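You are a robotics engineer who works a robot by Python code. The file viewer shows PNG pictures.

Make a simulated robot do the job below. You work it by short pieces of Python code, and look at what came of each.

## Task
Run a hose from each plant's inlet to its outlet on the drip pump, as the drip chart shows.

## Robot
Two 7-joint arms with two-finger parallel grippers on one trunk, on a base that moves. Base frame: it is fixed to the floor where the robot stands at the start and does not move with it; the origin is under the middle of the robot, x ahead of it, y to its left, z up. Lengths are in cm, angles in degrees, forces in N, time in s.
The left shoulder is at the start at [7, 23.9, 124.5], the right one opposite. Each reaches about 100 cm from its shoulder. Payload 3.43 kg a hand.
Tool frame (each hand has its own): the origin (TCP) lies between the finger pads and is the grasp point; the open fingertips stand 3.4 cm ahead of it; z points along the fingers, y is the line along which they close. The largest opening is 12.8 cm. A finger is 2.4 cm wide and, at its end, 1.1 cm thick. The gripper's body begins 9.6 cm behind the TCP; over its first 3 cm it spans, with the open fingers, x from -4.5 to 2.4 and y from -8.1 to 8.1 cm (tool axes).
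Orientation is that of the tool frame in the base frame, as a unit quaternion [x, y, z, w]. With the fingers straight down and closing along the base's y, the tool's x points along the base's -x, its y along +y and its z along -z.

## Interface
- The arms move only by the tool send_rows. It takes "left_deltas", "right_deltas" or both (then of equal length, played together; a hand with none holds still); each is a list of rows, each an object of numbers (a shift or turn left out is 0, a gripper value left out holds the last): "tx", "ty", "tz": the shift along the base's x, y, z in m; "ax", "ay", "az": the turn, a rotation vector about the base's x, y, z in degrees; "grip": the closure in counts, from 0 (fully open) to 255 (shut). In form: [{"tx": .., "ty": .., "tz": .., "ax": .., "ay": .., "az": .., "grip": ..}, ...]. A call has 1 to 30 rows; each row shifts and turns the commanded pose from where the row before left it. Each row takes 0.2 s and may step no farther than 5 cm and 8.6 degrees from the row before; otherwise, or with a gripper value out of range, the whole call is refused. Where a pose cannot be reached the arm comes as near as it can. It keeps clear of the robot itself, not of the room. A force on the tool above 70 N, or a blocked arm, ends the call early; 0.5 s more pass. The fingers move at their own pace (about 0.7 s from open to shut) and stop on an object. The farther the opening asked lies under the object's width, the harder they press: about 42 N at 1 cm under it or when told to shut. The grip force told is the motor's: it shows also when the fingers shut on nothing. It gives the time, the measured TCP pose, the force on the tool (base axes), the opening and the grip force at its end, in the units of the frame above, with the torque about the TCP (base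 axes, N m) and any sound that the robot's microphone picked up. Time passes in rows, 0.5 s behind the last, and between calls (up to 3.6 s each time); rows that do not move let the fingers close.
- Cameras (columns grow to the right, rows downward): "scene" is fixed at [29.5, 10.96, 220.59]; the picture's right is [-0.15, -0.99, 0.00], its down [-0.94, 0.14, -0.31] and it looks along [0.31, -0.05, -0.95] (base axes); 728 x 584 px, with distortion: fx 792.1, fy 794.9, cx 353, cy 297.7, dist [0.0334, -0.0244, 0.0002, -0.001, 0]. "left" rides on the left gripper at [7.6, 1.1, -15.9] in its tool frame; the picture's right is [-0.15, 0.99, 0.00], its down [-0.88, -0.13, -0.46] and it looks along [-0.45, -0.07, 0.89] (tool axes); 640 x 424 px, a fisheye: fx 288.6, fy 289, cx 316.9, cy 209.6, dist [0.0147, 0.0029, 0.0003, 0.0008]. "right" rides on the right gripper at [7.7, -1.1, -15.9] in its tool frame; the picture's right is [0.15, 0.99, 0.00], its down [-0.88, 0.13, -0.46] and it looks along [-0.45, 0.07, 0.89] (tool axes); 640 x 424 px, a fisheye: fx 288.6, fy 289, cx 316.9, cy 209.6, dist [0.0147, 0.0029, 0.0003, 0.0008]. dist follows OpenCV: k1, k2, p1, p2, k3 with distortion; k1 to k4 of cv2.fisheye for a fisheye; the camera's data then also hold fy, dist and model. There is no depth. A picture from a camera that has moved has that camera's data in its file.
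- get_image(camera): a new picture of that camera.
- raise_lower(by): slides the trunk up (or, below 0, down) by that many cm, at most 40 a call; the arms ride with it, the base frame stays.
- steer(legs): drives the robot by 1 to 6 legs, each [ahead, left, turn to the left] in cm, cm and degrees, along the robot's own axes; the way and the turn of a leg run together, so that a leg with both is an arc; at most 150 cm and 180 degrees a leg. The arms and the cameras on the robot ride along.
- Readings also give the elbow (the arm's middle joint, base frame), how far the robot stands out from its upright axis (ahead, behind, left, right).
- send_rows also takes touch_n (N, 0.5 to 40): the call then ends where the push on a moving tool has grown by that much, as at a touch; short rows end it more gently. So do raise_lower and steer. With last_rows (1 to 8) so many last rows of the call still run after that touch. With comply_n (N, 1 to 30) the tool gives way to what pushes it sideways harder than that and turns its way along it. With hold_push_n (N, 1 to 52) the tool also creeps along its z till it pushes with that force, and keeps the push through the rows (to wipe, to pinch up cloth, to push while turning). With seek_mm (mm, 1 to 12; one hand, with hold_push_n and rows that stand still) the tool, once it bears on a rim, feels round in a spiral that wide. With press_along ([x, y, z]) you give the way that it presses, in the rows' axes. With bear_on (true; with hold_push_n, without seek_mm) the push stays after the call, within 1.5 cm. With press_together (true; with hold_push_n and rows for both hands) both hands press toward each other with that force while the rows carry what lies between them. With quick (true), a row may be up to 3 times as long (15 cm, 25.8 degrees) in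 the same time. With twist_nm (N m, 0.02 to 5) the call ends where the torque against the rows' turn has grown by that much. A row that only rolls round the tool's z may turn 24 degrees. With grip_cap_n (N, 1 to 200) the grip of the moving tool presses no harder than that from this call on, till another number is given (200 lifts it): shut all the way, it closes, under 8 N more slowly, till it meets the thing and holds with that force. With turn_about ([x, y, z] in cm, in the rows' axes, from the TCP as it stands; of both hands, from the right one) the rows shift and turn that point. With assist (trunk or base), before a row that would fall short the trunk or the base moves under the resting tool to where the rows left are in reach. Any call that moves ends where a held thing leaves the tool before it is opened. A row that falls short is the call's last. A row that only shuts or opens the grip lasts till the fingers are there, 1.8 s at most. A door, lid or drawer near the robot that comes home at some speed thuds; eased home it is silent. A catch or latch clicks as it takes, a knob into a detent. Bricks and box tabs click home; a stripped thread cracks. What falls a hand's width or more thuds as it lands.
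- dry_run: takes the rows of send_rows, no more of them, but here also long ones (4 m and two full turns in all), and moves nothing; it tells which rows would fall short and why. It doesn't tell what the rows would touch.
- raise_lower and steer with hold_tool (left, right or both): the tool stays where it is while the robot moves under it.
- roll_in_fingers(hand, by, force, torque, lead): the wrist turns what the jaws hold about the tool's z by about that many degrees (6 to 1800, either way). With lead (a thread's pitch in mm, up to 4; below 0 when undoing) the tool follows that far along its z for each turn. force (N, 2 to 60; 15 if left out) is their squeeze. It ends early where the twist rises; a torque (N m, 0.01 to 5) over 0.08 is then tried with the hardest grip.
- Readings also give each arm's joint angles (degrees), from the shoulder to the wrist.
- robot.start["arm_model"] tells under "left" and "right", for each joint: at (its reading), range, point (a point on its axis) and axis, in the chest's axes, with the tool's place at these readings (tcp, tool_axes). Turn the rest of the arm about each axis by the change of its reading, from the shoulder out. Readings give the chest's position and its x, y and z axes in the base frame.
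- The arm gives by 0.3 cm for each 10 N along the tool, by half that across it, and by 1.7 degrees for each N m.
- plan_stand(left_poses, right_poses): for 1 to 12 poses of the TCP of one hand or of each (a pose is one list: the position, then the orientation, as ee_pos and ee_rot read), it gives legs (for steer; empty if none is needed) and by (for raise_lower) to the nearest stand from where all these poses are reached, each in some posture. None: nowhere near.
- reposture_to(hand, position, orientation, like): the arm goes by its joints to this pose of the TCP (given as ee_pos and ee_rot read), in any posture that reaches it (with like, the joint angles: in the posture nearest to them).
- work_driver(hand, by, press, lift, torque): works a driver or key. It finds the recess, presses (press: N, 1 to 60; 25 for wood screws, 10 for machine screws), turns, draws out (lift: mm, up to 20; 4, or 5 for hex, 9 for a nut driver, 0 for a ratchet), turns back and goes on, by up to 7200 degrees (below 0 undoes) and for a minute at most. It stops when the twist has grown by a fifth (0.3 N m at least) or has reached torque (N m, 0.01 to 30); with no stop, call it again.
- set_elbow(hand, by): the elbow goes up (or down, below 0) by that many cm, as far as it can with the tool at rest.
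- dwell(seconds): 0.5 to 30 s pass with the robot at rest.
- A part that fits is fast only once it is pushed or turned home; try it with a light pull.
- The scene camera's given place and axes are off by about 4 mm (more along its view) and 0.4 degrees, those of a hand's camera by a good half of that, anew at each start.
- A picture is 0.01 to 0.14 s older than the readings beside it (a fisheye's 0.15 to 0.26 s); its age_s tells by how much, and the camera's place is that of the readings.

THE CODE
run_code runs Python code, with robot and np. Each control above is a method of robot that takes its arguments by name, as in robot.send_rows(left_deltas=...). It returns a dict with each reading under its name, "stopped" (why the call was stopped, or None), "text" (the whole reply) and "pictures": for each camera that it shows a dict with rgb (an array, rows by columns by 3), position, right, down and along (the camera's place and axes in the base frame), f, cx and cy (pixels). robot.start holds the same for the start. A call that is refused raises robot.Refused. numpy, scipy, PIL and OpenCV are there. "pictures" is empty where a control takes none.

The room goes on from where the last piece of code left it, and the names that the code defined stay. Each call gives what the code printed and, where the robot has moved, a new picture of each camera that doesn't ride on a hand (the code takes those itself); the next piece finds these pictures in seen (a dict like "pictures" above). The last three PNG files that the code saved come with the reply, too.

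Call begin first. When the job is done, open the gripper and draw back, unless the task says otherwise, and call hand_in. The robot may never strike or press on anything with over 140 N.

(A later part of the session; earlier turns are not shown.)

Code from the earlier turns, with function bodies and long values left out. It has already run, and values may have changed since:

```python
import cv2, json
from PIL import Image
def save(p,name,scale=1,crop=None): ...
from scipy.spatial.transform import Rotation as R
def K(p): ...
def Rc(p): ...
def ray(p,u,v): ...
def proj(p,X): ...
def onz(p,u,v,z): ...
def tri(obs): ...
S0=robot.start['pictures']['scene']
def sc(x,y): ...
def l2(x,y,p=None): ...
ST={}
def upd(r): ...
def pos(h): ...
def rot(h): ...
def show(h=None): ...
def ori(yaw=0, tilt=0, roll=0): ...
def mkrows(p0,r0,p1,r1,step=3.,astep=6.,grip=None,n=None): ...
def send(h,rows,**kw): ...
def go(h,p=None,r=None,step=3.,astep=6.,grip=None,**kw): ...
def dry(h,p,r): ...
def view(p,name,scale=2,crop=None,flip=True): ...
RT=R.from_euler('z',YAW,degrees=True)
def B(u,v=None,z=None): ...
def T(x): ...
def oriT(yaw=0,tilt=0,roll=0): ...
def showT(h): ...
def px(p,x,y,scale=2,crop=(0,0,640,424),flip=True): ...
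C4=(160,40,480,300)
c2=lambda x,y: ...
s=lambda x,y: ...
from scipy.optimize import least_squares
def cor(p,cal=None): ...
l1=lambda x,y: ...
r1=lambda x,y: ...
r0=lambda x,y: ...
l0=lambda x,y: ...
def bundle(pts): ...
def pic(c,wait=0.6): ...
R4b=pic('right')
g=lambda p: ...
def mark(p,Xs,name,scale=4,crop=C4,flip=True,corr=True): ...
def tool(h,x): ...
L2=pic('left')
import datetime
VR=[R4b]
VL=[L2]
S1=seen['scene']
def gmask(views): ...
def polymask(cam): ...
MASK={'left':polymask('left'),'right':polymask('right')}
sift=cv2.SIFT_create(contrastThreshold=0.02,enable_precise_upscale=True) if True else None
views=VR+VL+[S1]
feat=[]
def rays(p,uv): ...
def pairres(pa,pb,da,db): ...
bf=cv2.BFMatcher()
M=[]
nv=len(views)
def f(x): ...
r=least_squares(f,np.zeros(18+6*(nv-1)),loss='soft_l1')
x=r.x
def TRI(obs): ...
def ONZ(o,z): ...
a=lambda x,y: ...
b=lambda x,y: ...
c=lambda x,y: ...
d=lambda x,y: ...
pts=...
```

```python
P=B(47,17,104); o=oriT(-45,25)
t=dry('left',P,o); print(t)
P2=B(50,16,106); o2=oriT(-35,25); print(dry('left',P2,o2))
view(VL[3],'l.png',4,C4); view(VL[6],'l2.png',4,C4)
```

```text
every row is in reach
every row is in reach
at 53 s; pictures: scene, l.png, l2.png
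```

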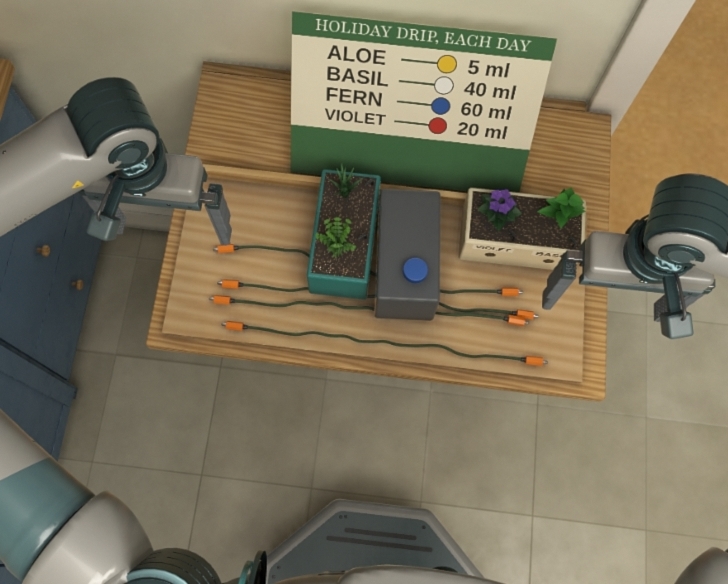

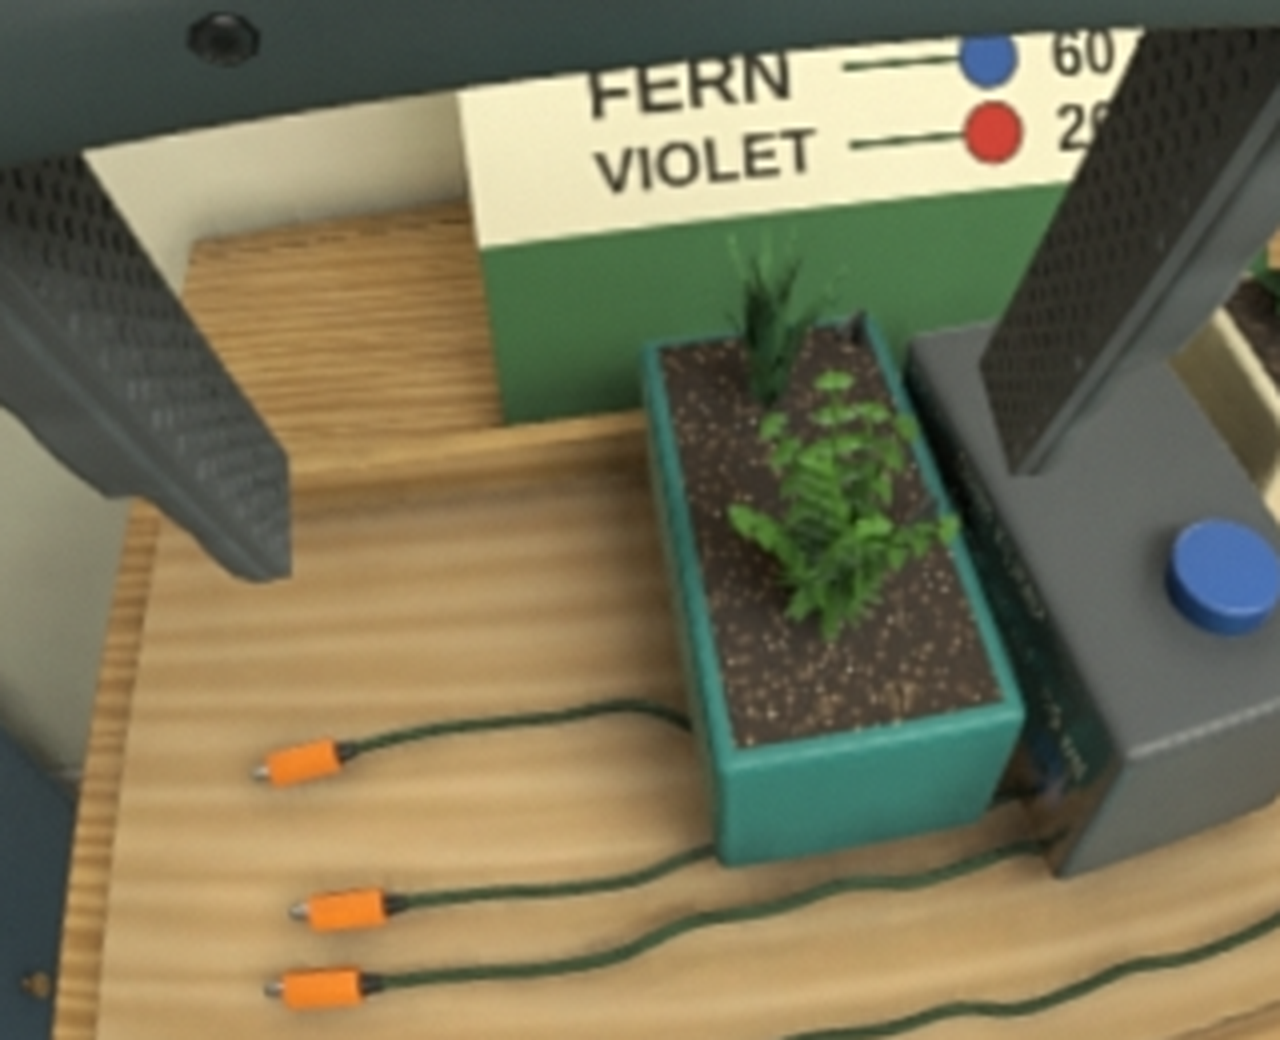

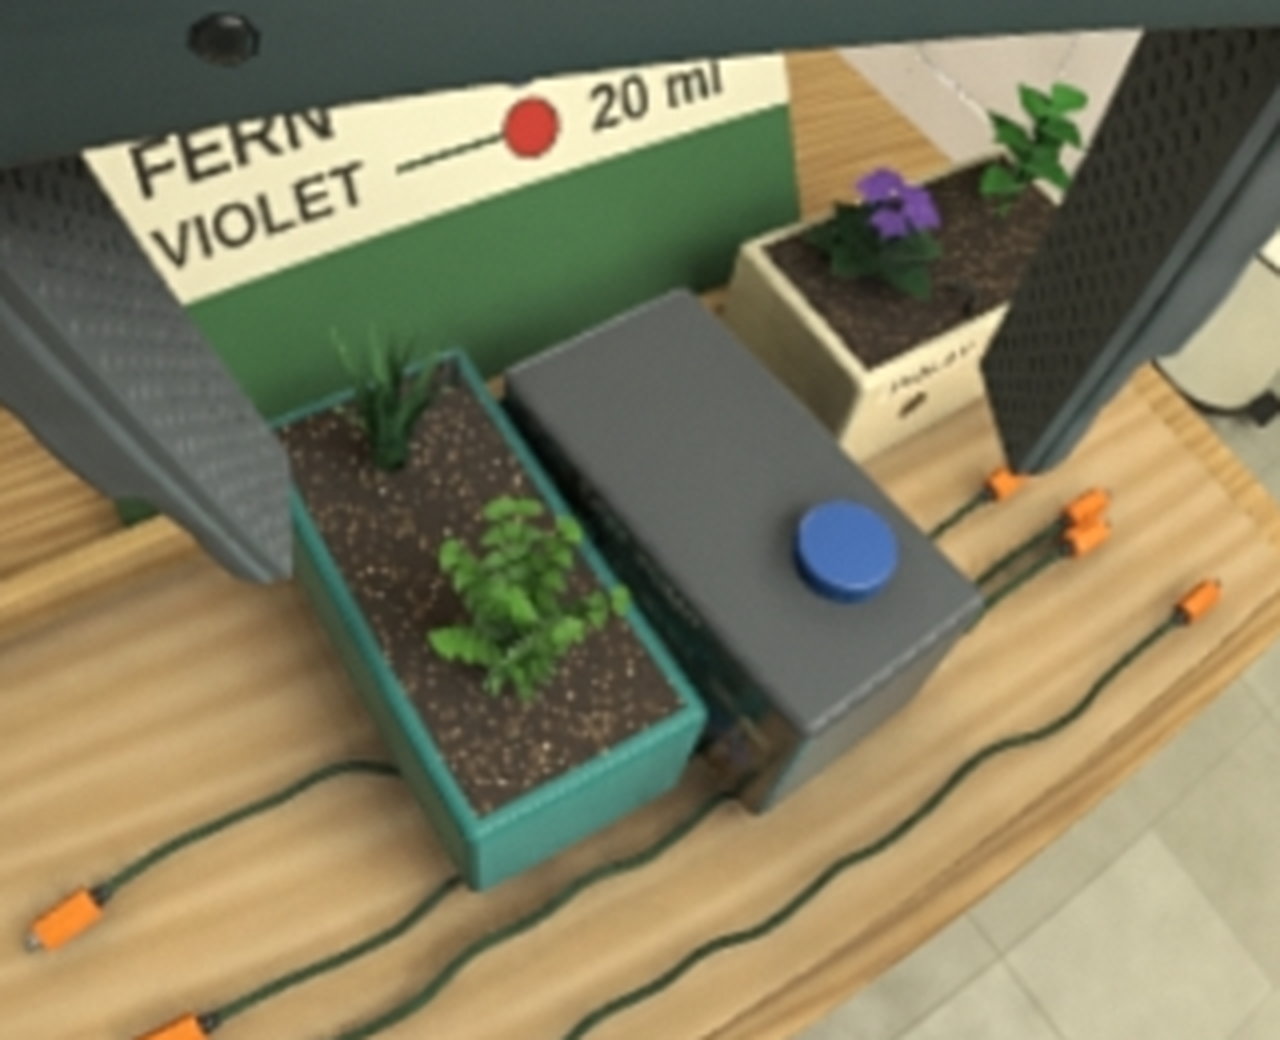

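```python
e=lambda x,y:px(VL[3],x,y,4,C4); f_=lambda x,y:px(VL[6],x,y,4,C4)
print('fern far tip',TRI([e(833,378),f_(515,502)]))
print('fern right tip',TRI([e(950,525),f_(622,598),c(1258,348)]))
print('fern left tip',TRI([e(738,513),f_(437,638)]))
print('aloe tip',TRI([e(733,235),f_(335,328),c(952,110)]))
go('left',B(47,20,114),oriT(-40,20)); go('left',B(47,17,105),oriT(-45,25)); showT('left')
L3=pic('left'); view(L3,'l.png',4,C4)
```

```text
fern far tip (array([ 62.9 ,  14.03, 108.58]), [0.27, 0.27])
fern right tip (array([ 60.48,  11.06, 104.12]), [0.08, 0.11, 0.06])
fern left tip (array([ 61.76,  17.06, 104.71]), [0.02, 0.02])
aloe tip (array([ 74.79,  14.63, 104.02]), [0.12, 0.14, 0.17])
left T [ 46.99  16.86 105.04] z [ 0.3  -0.3  -0.91] x [-0.64  0.64 -0.42] F [-0.61 -0.06 -0.1 ] Tq [ 0.02 -0.03  0.01] w 12.81 gf 0.0 
   q [74.5, 54.4, -95.0, 137.7, -126.5, 66.3, -136.3] elbT [ 33.25  56.93 130.65]
at 58 s; pictures: scene, l.png
```

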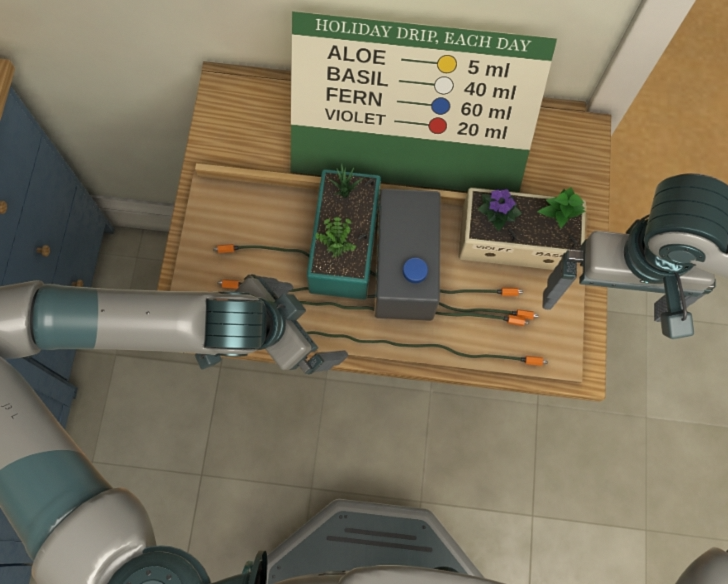

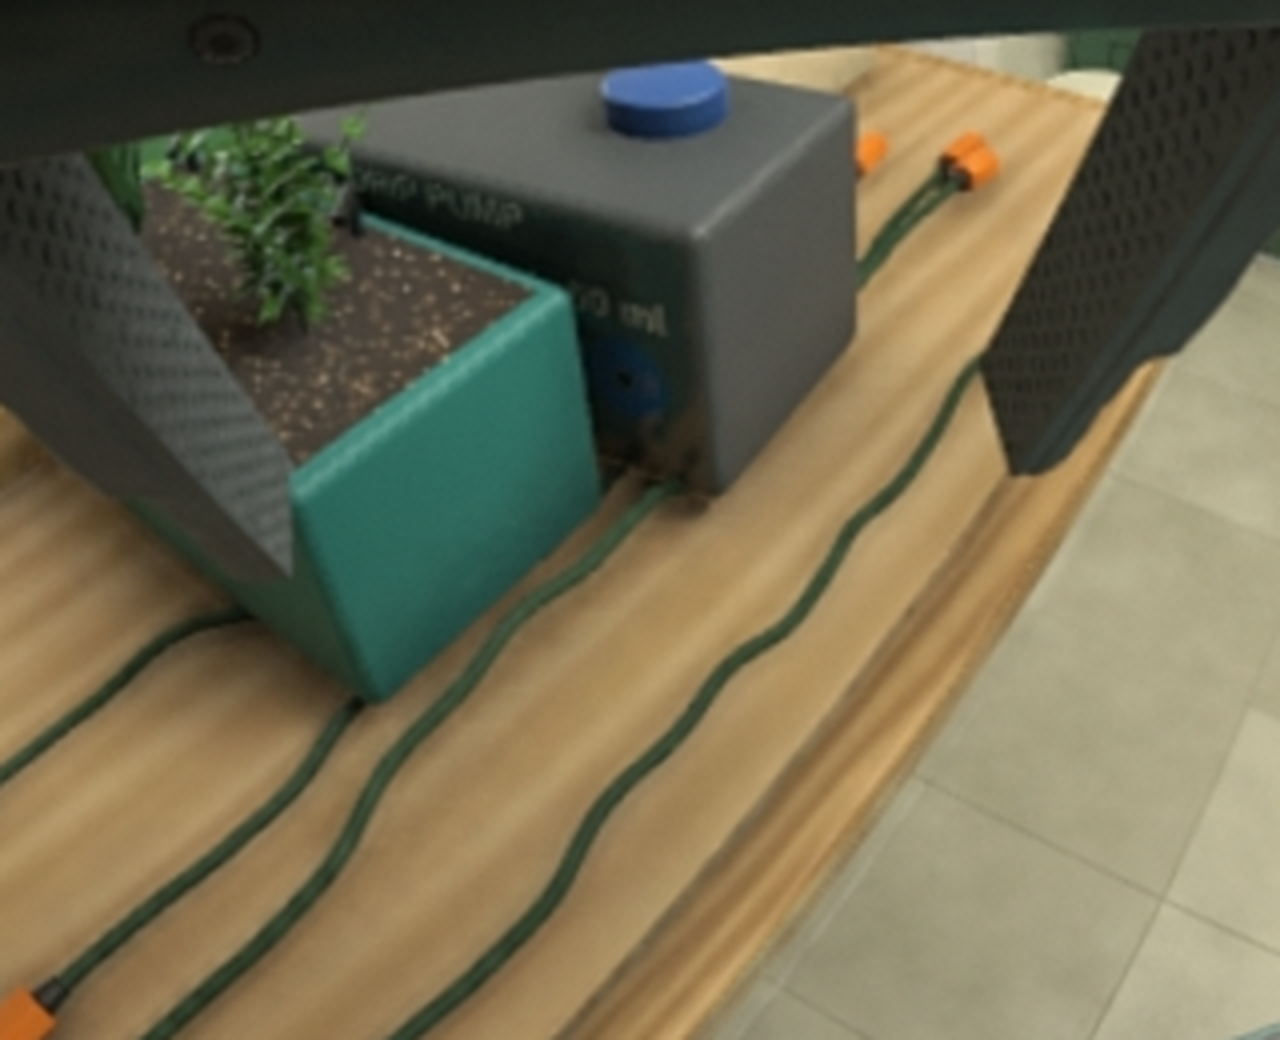

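```python
go('left',B(47,22,116),oriT(-30,15)); go('left',B(52,36,128),oriT(0,0))
go('right',B(60,0,124),oriT(0,0)); go('right',B(71,8.9,114),oriT(0,0)); showT('right')
R5=pic('right'); view(R5,'r.png',6,(220,50,440,240))
```

```text
right T [ 70.94   8.97 113.98] z [-0. -0. -1.] x [-1.  0.  0.] F [ 1.29 -0.17  0.7 ] Tq [-0.01  0.01 -0.01] w 12.8 gf 0.1 
   q [89.0, -4.1, -89.2, 52.7, -91.5, 90.0, -123.1] elbT [ 49.67 -17.5  138.12]
at 66 s; pictures: scene, r.png
```

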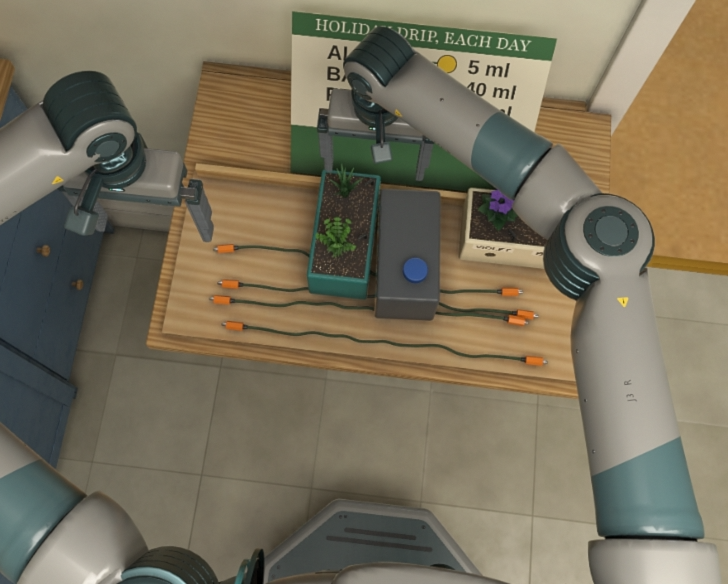

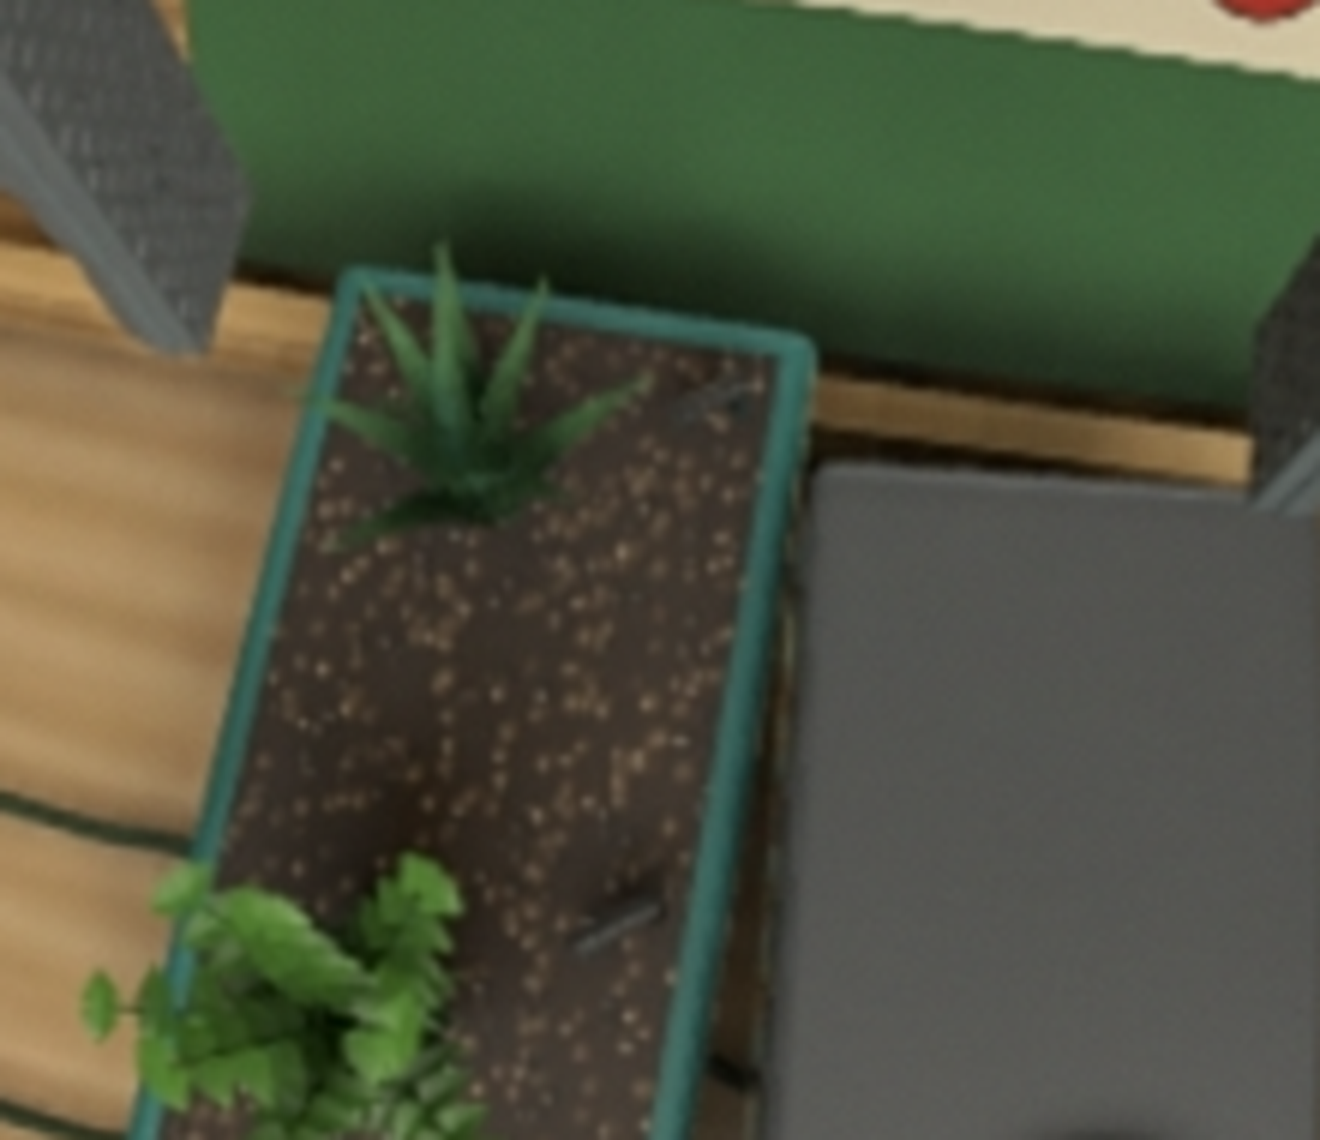

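```python
def tipgo(h,tipT,o,**kw):
    return go(h,B(*tipT)-o.apply([0,0,3.4]),o,**kw)
def tipT(h): return T(tool(h,[0,0,3.4]))
go('right',B(62,3,120),oriT(0,0))
o=oriT(3.5,10)
tipgo('right',(54.4,1.6,110),o); tipgo('right',(54.6,1.6,101.5),o); showT('right'); print(tipT('right'))
R6=pic('right'); view(R6,'r.png',4,C4)
```

```text
right T [ 54.08   1.59 104.71] z [ 0.17  0.01 -0.98] x [-0.98 -0.06 -0.17] F [ 0.1  -0.39  0.4 ] Tq [-0.01 -0.02 -0.01] w 12.8 gf 0.0 
   q [82.9, 15.4, -98.1, 108.4, -110.2, 83.2, -88.0] elbT [ 48.43 -32.51 132.91] 
[ 54.67   1.61 101.36]
at 72 s; pictures: scene, r.png
```

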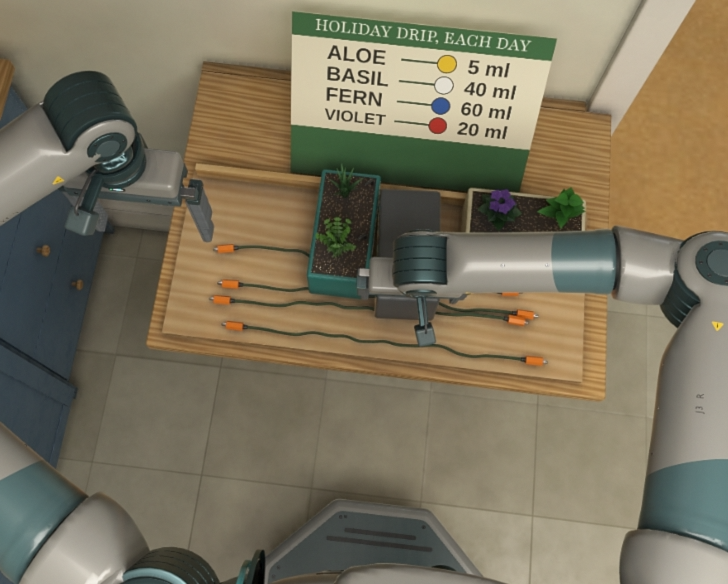

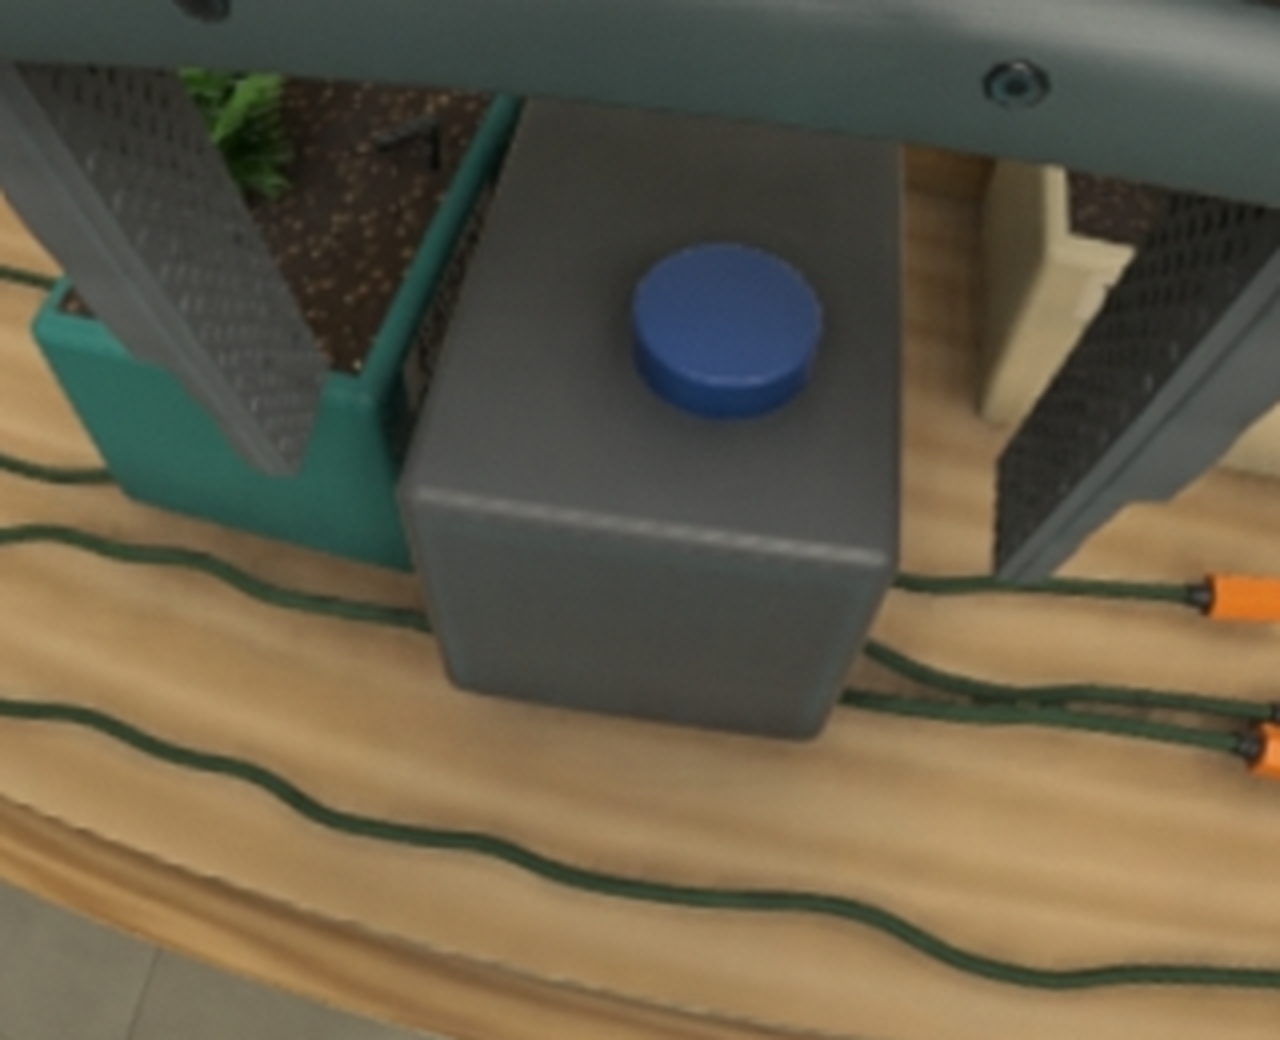

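```python
tipgo('right',(55.2,1.62,95.0),o,step=1,touch_n=5); showT('right'); print(tipT('right'))
def grip(h,g,**kw): return send(h,[{'grip':g}],**kw)
def gw(w): return int(round(255*(1-w/12.8)))
if not ST['stopped']:
    grip('right',gw(10.6)); showT('right'); grip('right',gw(8.5)); showT('right')
R7=pic('right'); view(R7,'r.png',4,C4)
```

```text
right T [54.44  1.66 98.34] z [ 0.17  0.01 -0.98] x [-0.98 -0.06 -0.17] F [-0.97 -0.26 -0.3 ] Tq [ 0.02  0.01 -0.02] w 12.8 gf 0.0 
   q [77.8, 14.6, -101.5, 104.1, -115.8, 79.1, -89.2] elbT [ 48.21 -31.67 129.26] 
[55.03  1.68 94.99]
right T [54.38  1.69 98.41] z [ 0.17  0.01 -0.98] x [-0.98 -0.06 -0.17] F [ 0.35 -0.53 -0.1 ] Tq [-0.03  0.02  0.  ] w 10.61 gf 0.0 
   q [77.8, 14.6, -101.5, 104.2, -115.8, 79.2, -89.1] elbT [ 48.21 -31.67 129.26] 
right T [54.49  1.54 98.31] z [ 0.17  0.01 -0.98] x [-0.98 -0.06 -0.17] F [-0.8  -1.25  0.2 ] Tq [ 0.03 -0.03  0.07] w 10.22 gf 41.8 
   q [77.8, 14.8, -101.4, 104.3, -115.8, 78.9, -89.3] elbT [ 47.84 -31.67 129.19]
at 77 s; pictures: scene, r.png
```

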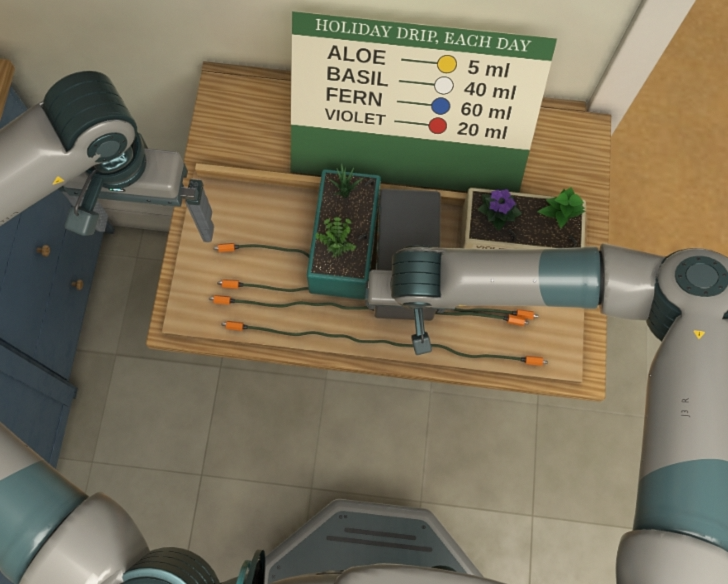

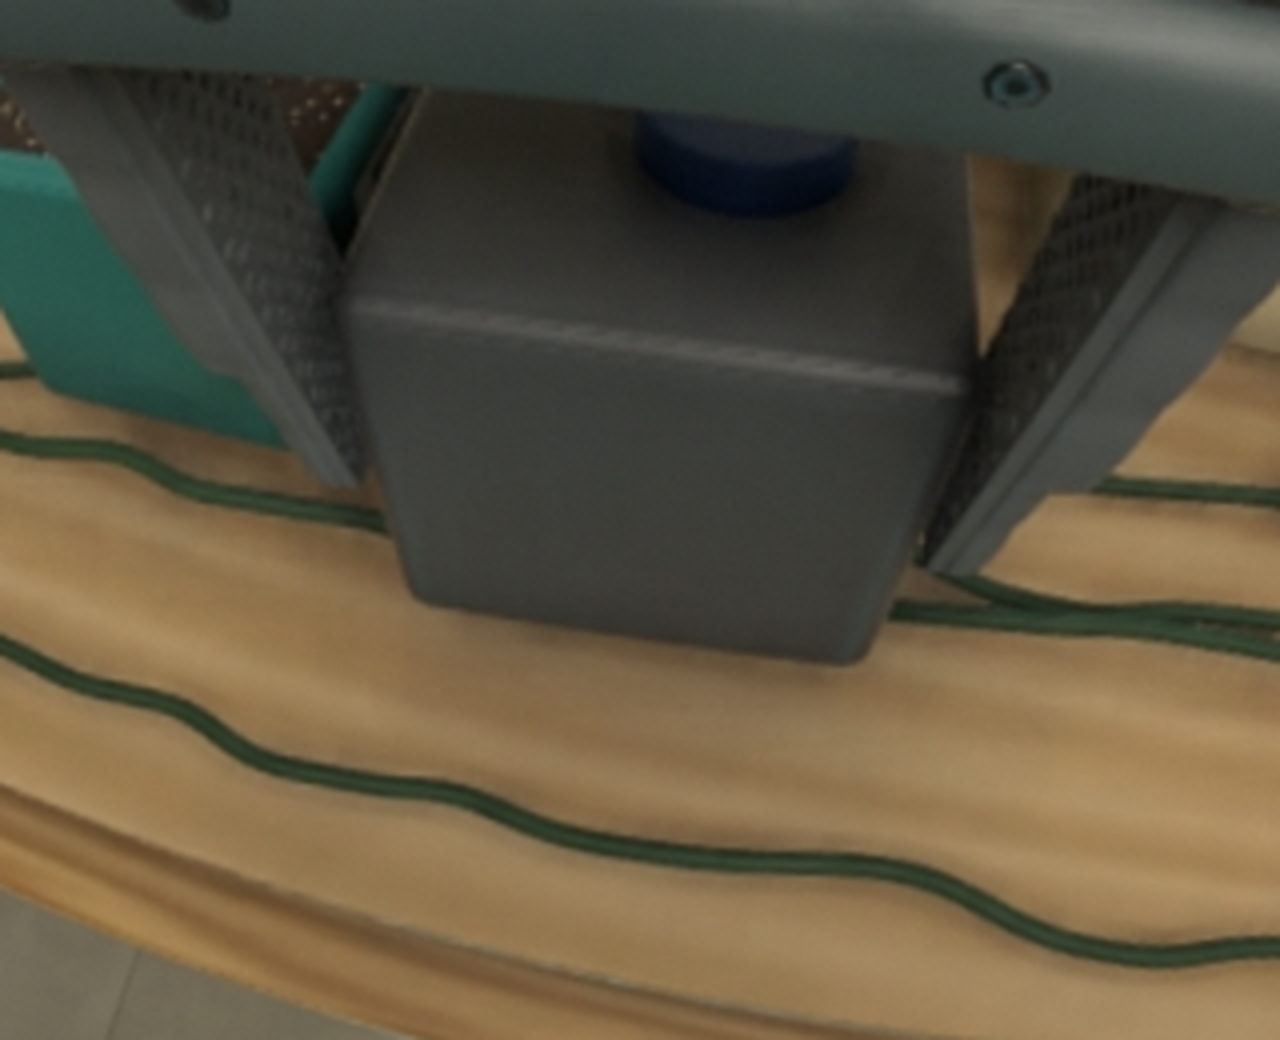

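```python
def rel(h,d,rv=(0,0,0),n=None,step=1.,astep=3.,**kw):
    dB=RT.apply(np.array(d,float)); r1=R.from_rotvec(RT.apply(np.array(rv,float)),degrees=True)
    return send(h,mkrows(np.zeros(3),R.identity(),dB,r1,step,astep,n=n),**kw)
def dw(s=0.6): return upd(robot.dwell(seconds=s))
for i in range(3):
    rel('right',(0,0,0.3),(0,0.9,0),touch_n=20); dw(); showT('right')
```

```text
right T [54.57  1.66 98.54] z [ 0.17  0.01 -0.99] x [-0.98 -0.06 -0.17] F [-1.59  0.51 -5.7 ] Tq [-0.16 -0.1   0.08] w 10.22 gf 42.0 
   q [78.0, 14.7, -101.3, 104.0, -115.1, 79.2, -89.7] elbT [ 48.02 -31.72 129.22] 
right T [54.59  1.58 98.68] z [ 0.16  0.01 -0.99] x [-0.99 -0.06 -0.16] F [  3.96  -0.08 -10.  ] Tq [-0.19 -0.35  0.04] w 10.22 gf 41.9 
   q [78.1, 14.7, -101.1, 103.9, -114.4, 79.3, -90.1] elbT [ 48.12 -32.03 129.29] 
right T [54.7   1.69 98.91] z [ 0.14  0.01 -0.99] x [-0.99 -0.07 -0.14] F [  4.48   0.68 -11.2 ] Tq [-0.17 -0.3   0.05] w 10.22 gf 41.8 
   q [78.4, 14.8, -100.7, 103.4, -112.9, 79.4, -91.0] elbT [ 48.15 -31.73 129.61]
at 81 s; pictures: scene
```

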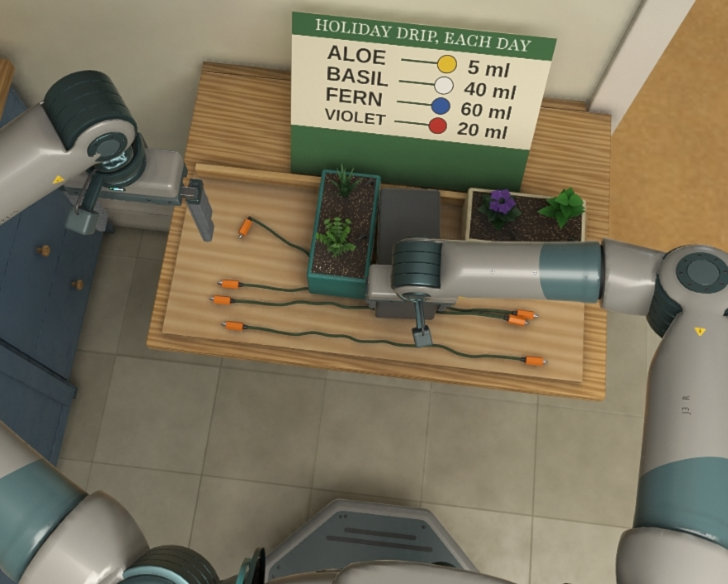

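```python
Sa=pic('scene',0.5); La=pic('left',0); Ra=pic('right',0); Sb=pic('scene',1.5); Lb=pic('left',0)
showT('right')
im=np.vstack([Sa['rgb'][150:390,150:620],Sb['rgb'][150:390,150:620]]); Image.fromarray(im).resize((1175,1200),Image.LANCZOS).save('s.png')
view(Lb,'l.png',4,C4); view(Ra,'r.png',2)
```

```text
right T [54.69  1.7  98.92] z [ 0.14  0.01 -0.99] x [-0.99 -0.07 -0.14] F [  4.39  -0.17 -10.4 ] Tq [-0.16 -0.34  0.04] w 10.22 gf 42.1 
   q [78.4, 14.8, -100.7, 103.4, -112.9, 79.4, -91.0] elbT [ 48.15 -31.73 129.61]
at 83 s; pictures: scene, s.png, l.png, r.png
```

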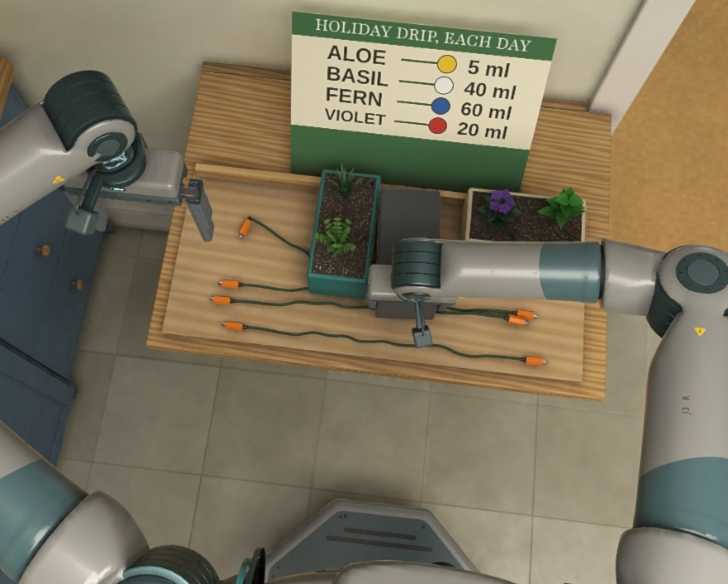

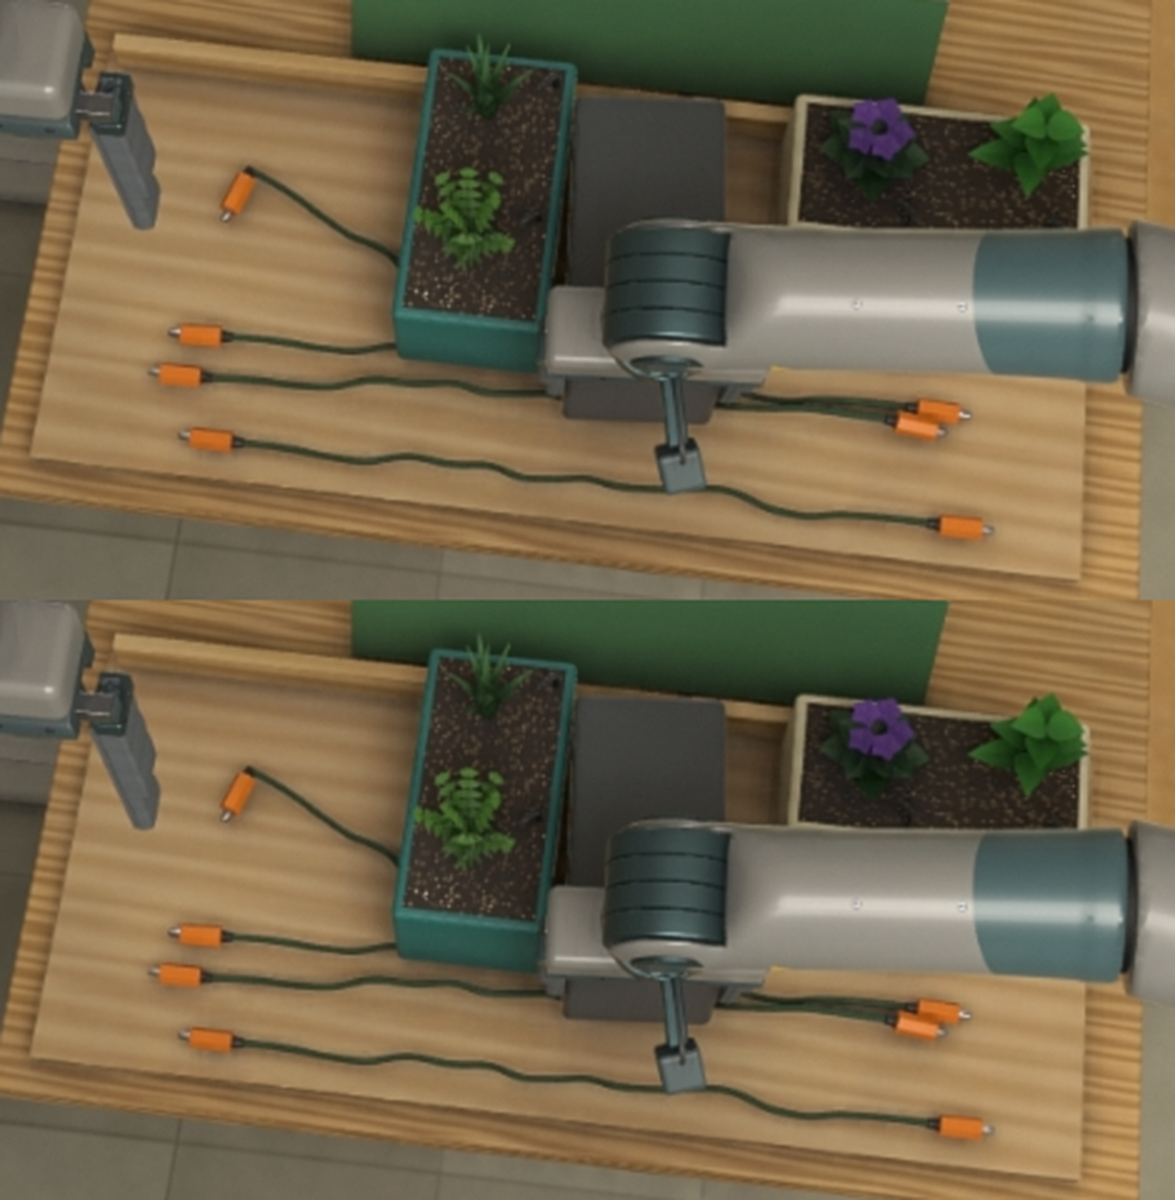

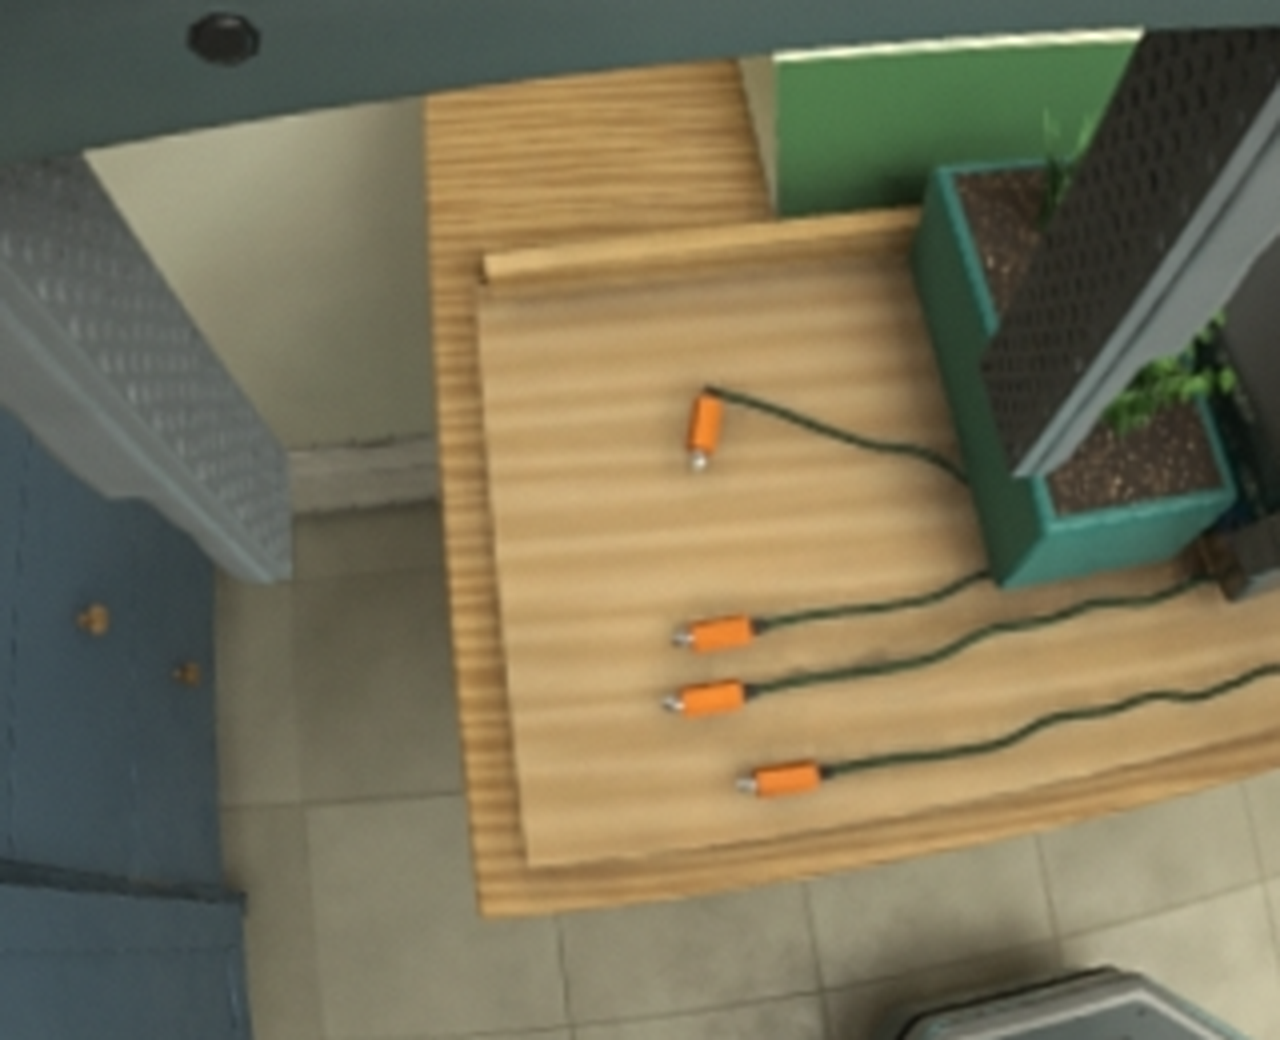

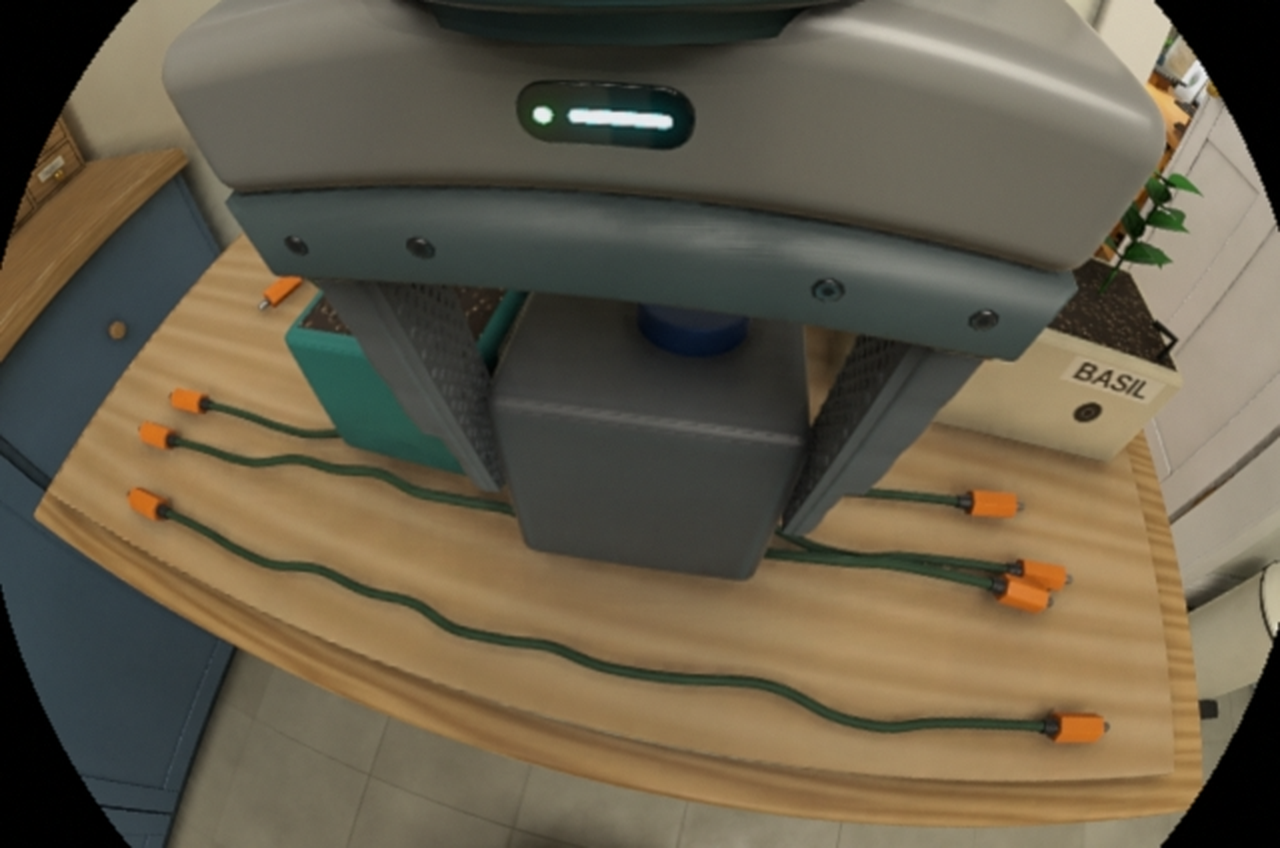

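```python
rel('right',(0,0,0.2),(0,0.6,0),touch_n=20)
rel('right',(0,-1.3,0),(0,0,-2),n=6,touch_n=25); dw(); showT('right')
rel('right',(0,-1.3,0),(0,0,-2),n=6,touch_n=25); dw(); showT('right')
Sa=pic('scene',0); save(Sa,'s.png',3,(140,130,630,410))
```

```text
right T [54.35  0.49 99.45] z [ 0.12  0.   -0.99] x [-0.99 -0.03 -0.12] F [-0.84  2.36 -0.4 ] Tq [-0.04 -0.06  0.07] w 10.27 gf 41.6 
   q [78.6, 16.4, -100.0, 104.1, -111.3, 79.8, -90.5] elbT [ 47.94 -33.01 129.8 ] 
right T [54.37 -0.19 99.57] z [ 0.12  0.03 -0.99] x [-0.99 -0.03 -0.13] F [ 1.77 14.24 -0.4 ] Tq [0.62 0.   0.99] w 10.27 gf 42.5 
   q [78.3, 18.5, -99.7, 105.9, -112.0, 78.3, -90.8] elbT [ 47.5  -34.55 129.8 ]
at 89 s; pictures: scene, s.png
```

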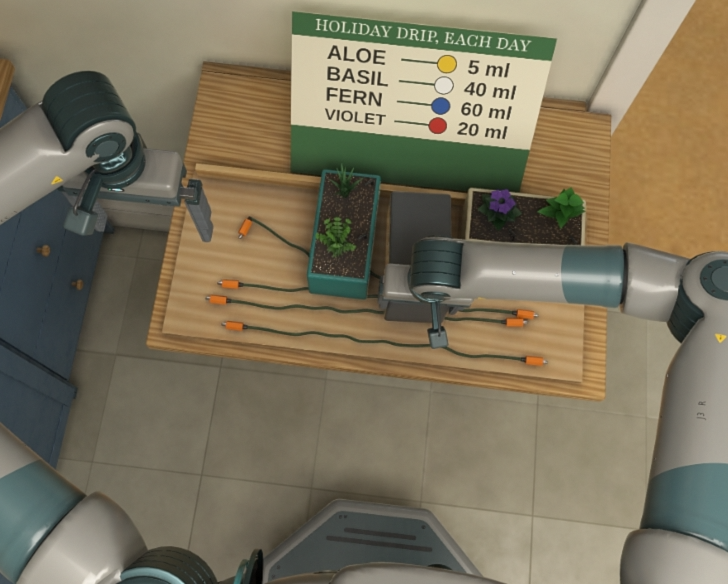

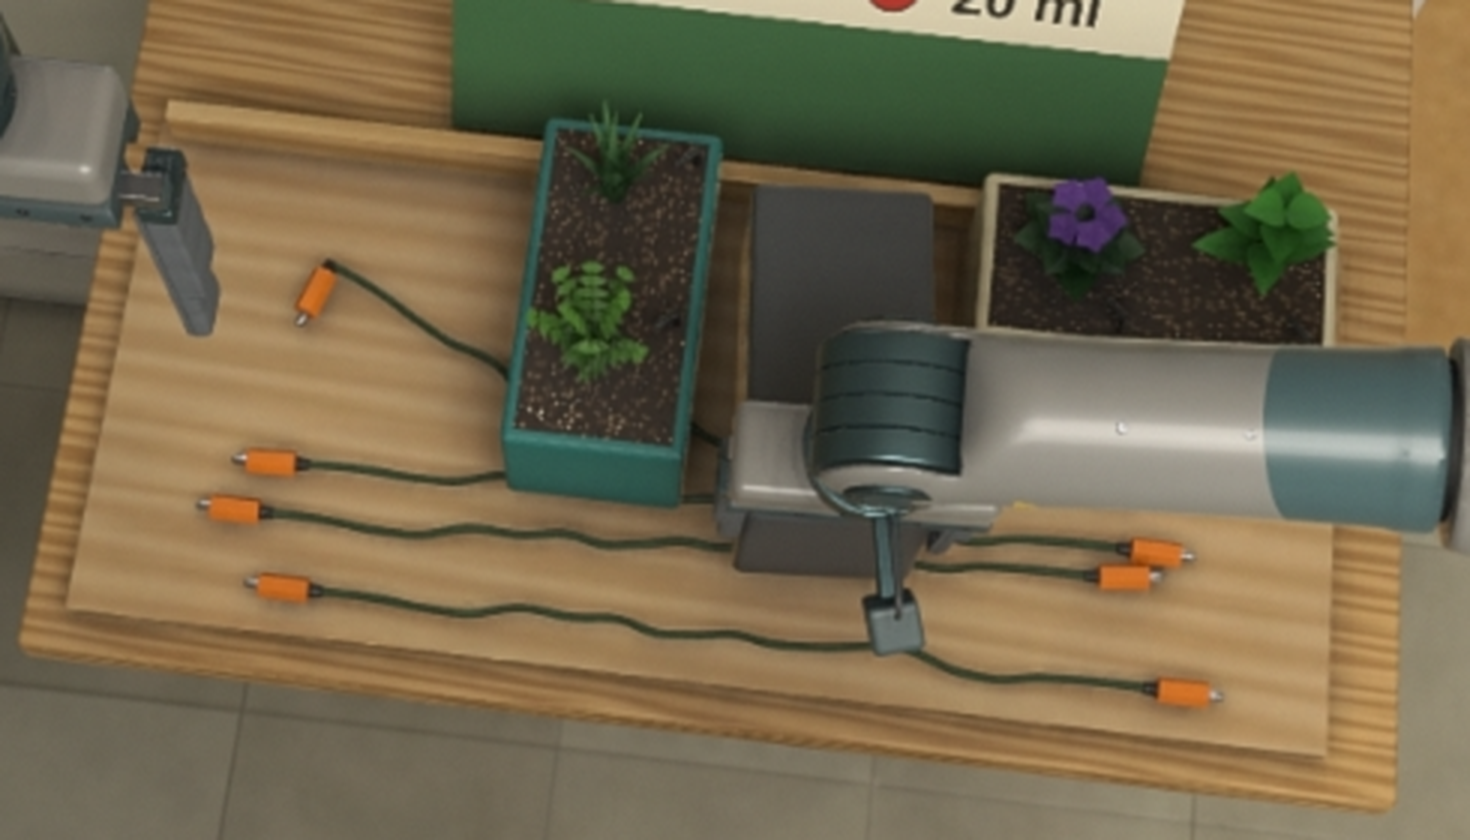

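```python
Ra=pic('right',0); view(Ra,'r.png',4,C4); La=pic('left',0); view(La,'l.png',4,(60,40,380,300))
s2=lambda x,y,p=None:px(p or Sa,x,y,3,(140,130,630,410),False)
print(ONZ(s2(755,185),98.8),ONZ(s2(935,194),98.8),ONZ(s2(735,570),89.9),ONZ(s2(722,138),97.5))
print(ONZ(s2(315,291),89.8),ONZ(s2(328,264),89.8),ONZ(s2(300,323),89.8))
```

```text
[73.25  6.02 98.8 ] [73.83 -4.07 98.8 ] [53.42  4.83 89.9 ] [76.59  8.17 97.5 ]
[67.79 31.28 89.8 ] [69.59 30.78 89.8 ] [65.67 31.86 89.8 ]
at 89 s; pictures: r.png, l.png
```

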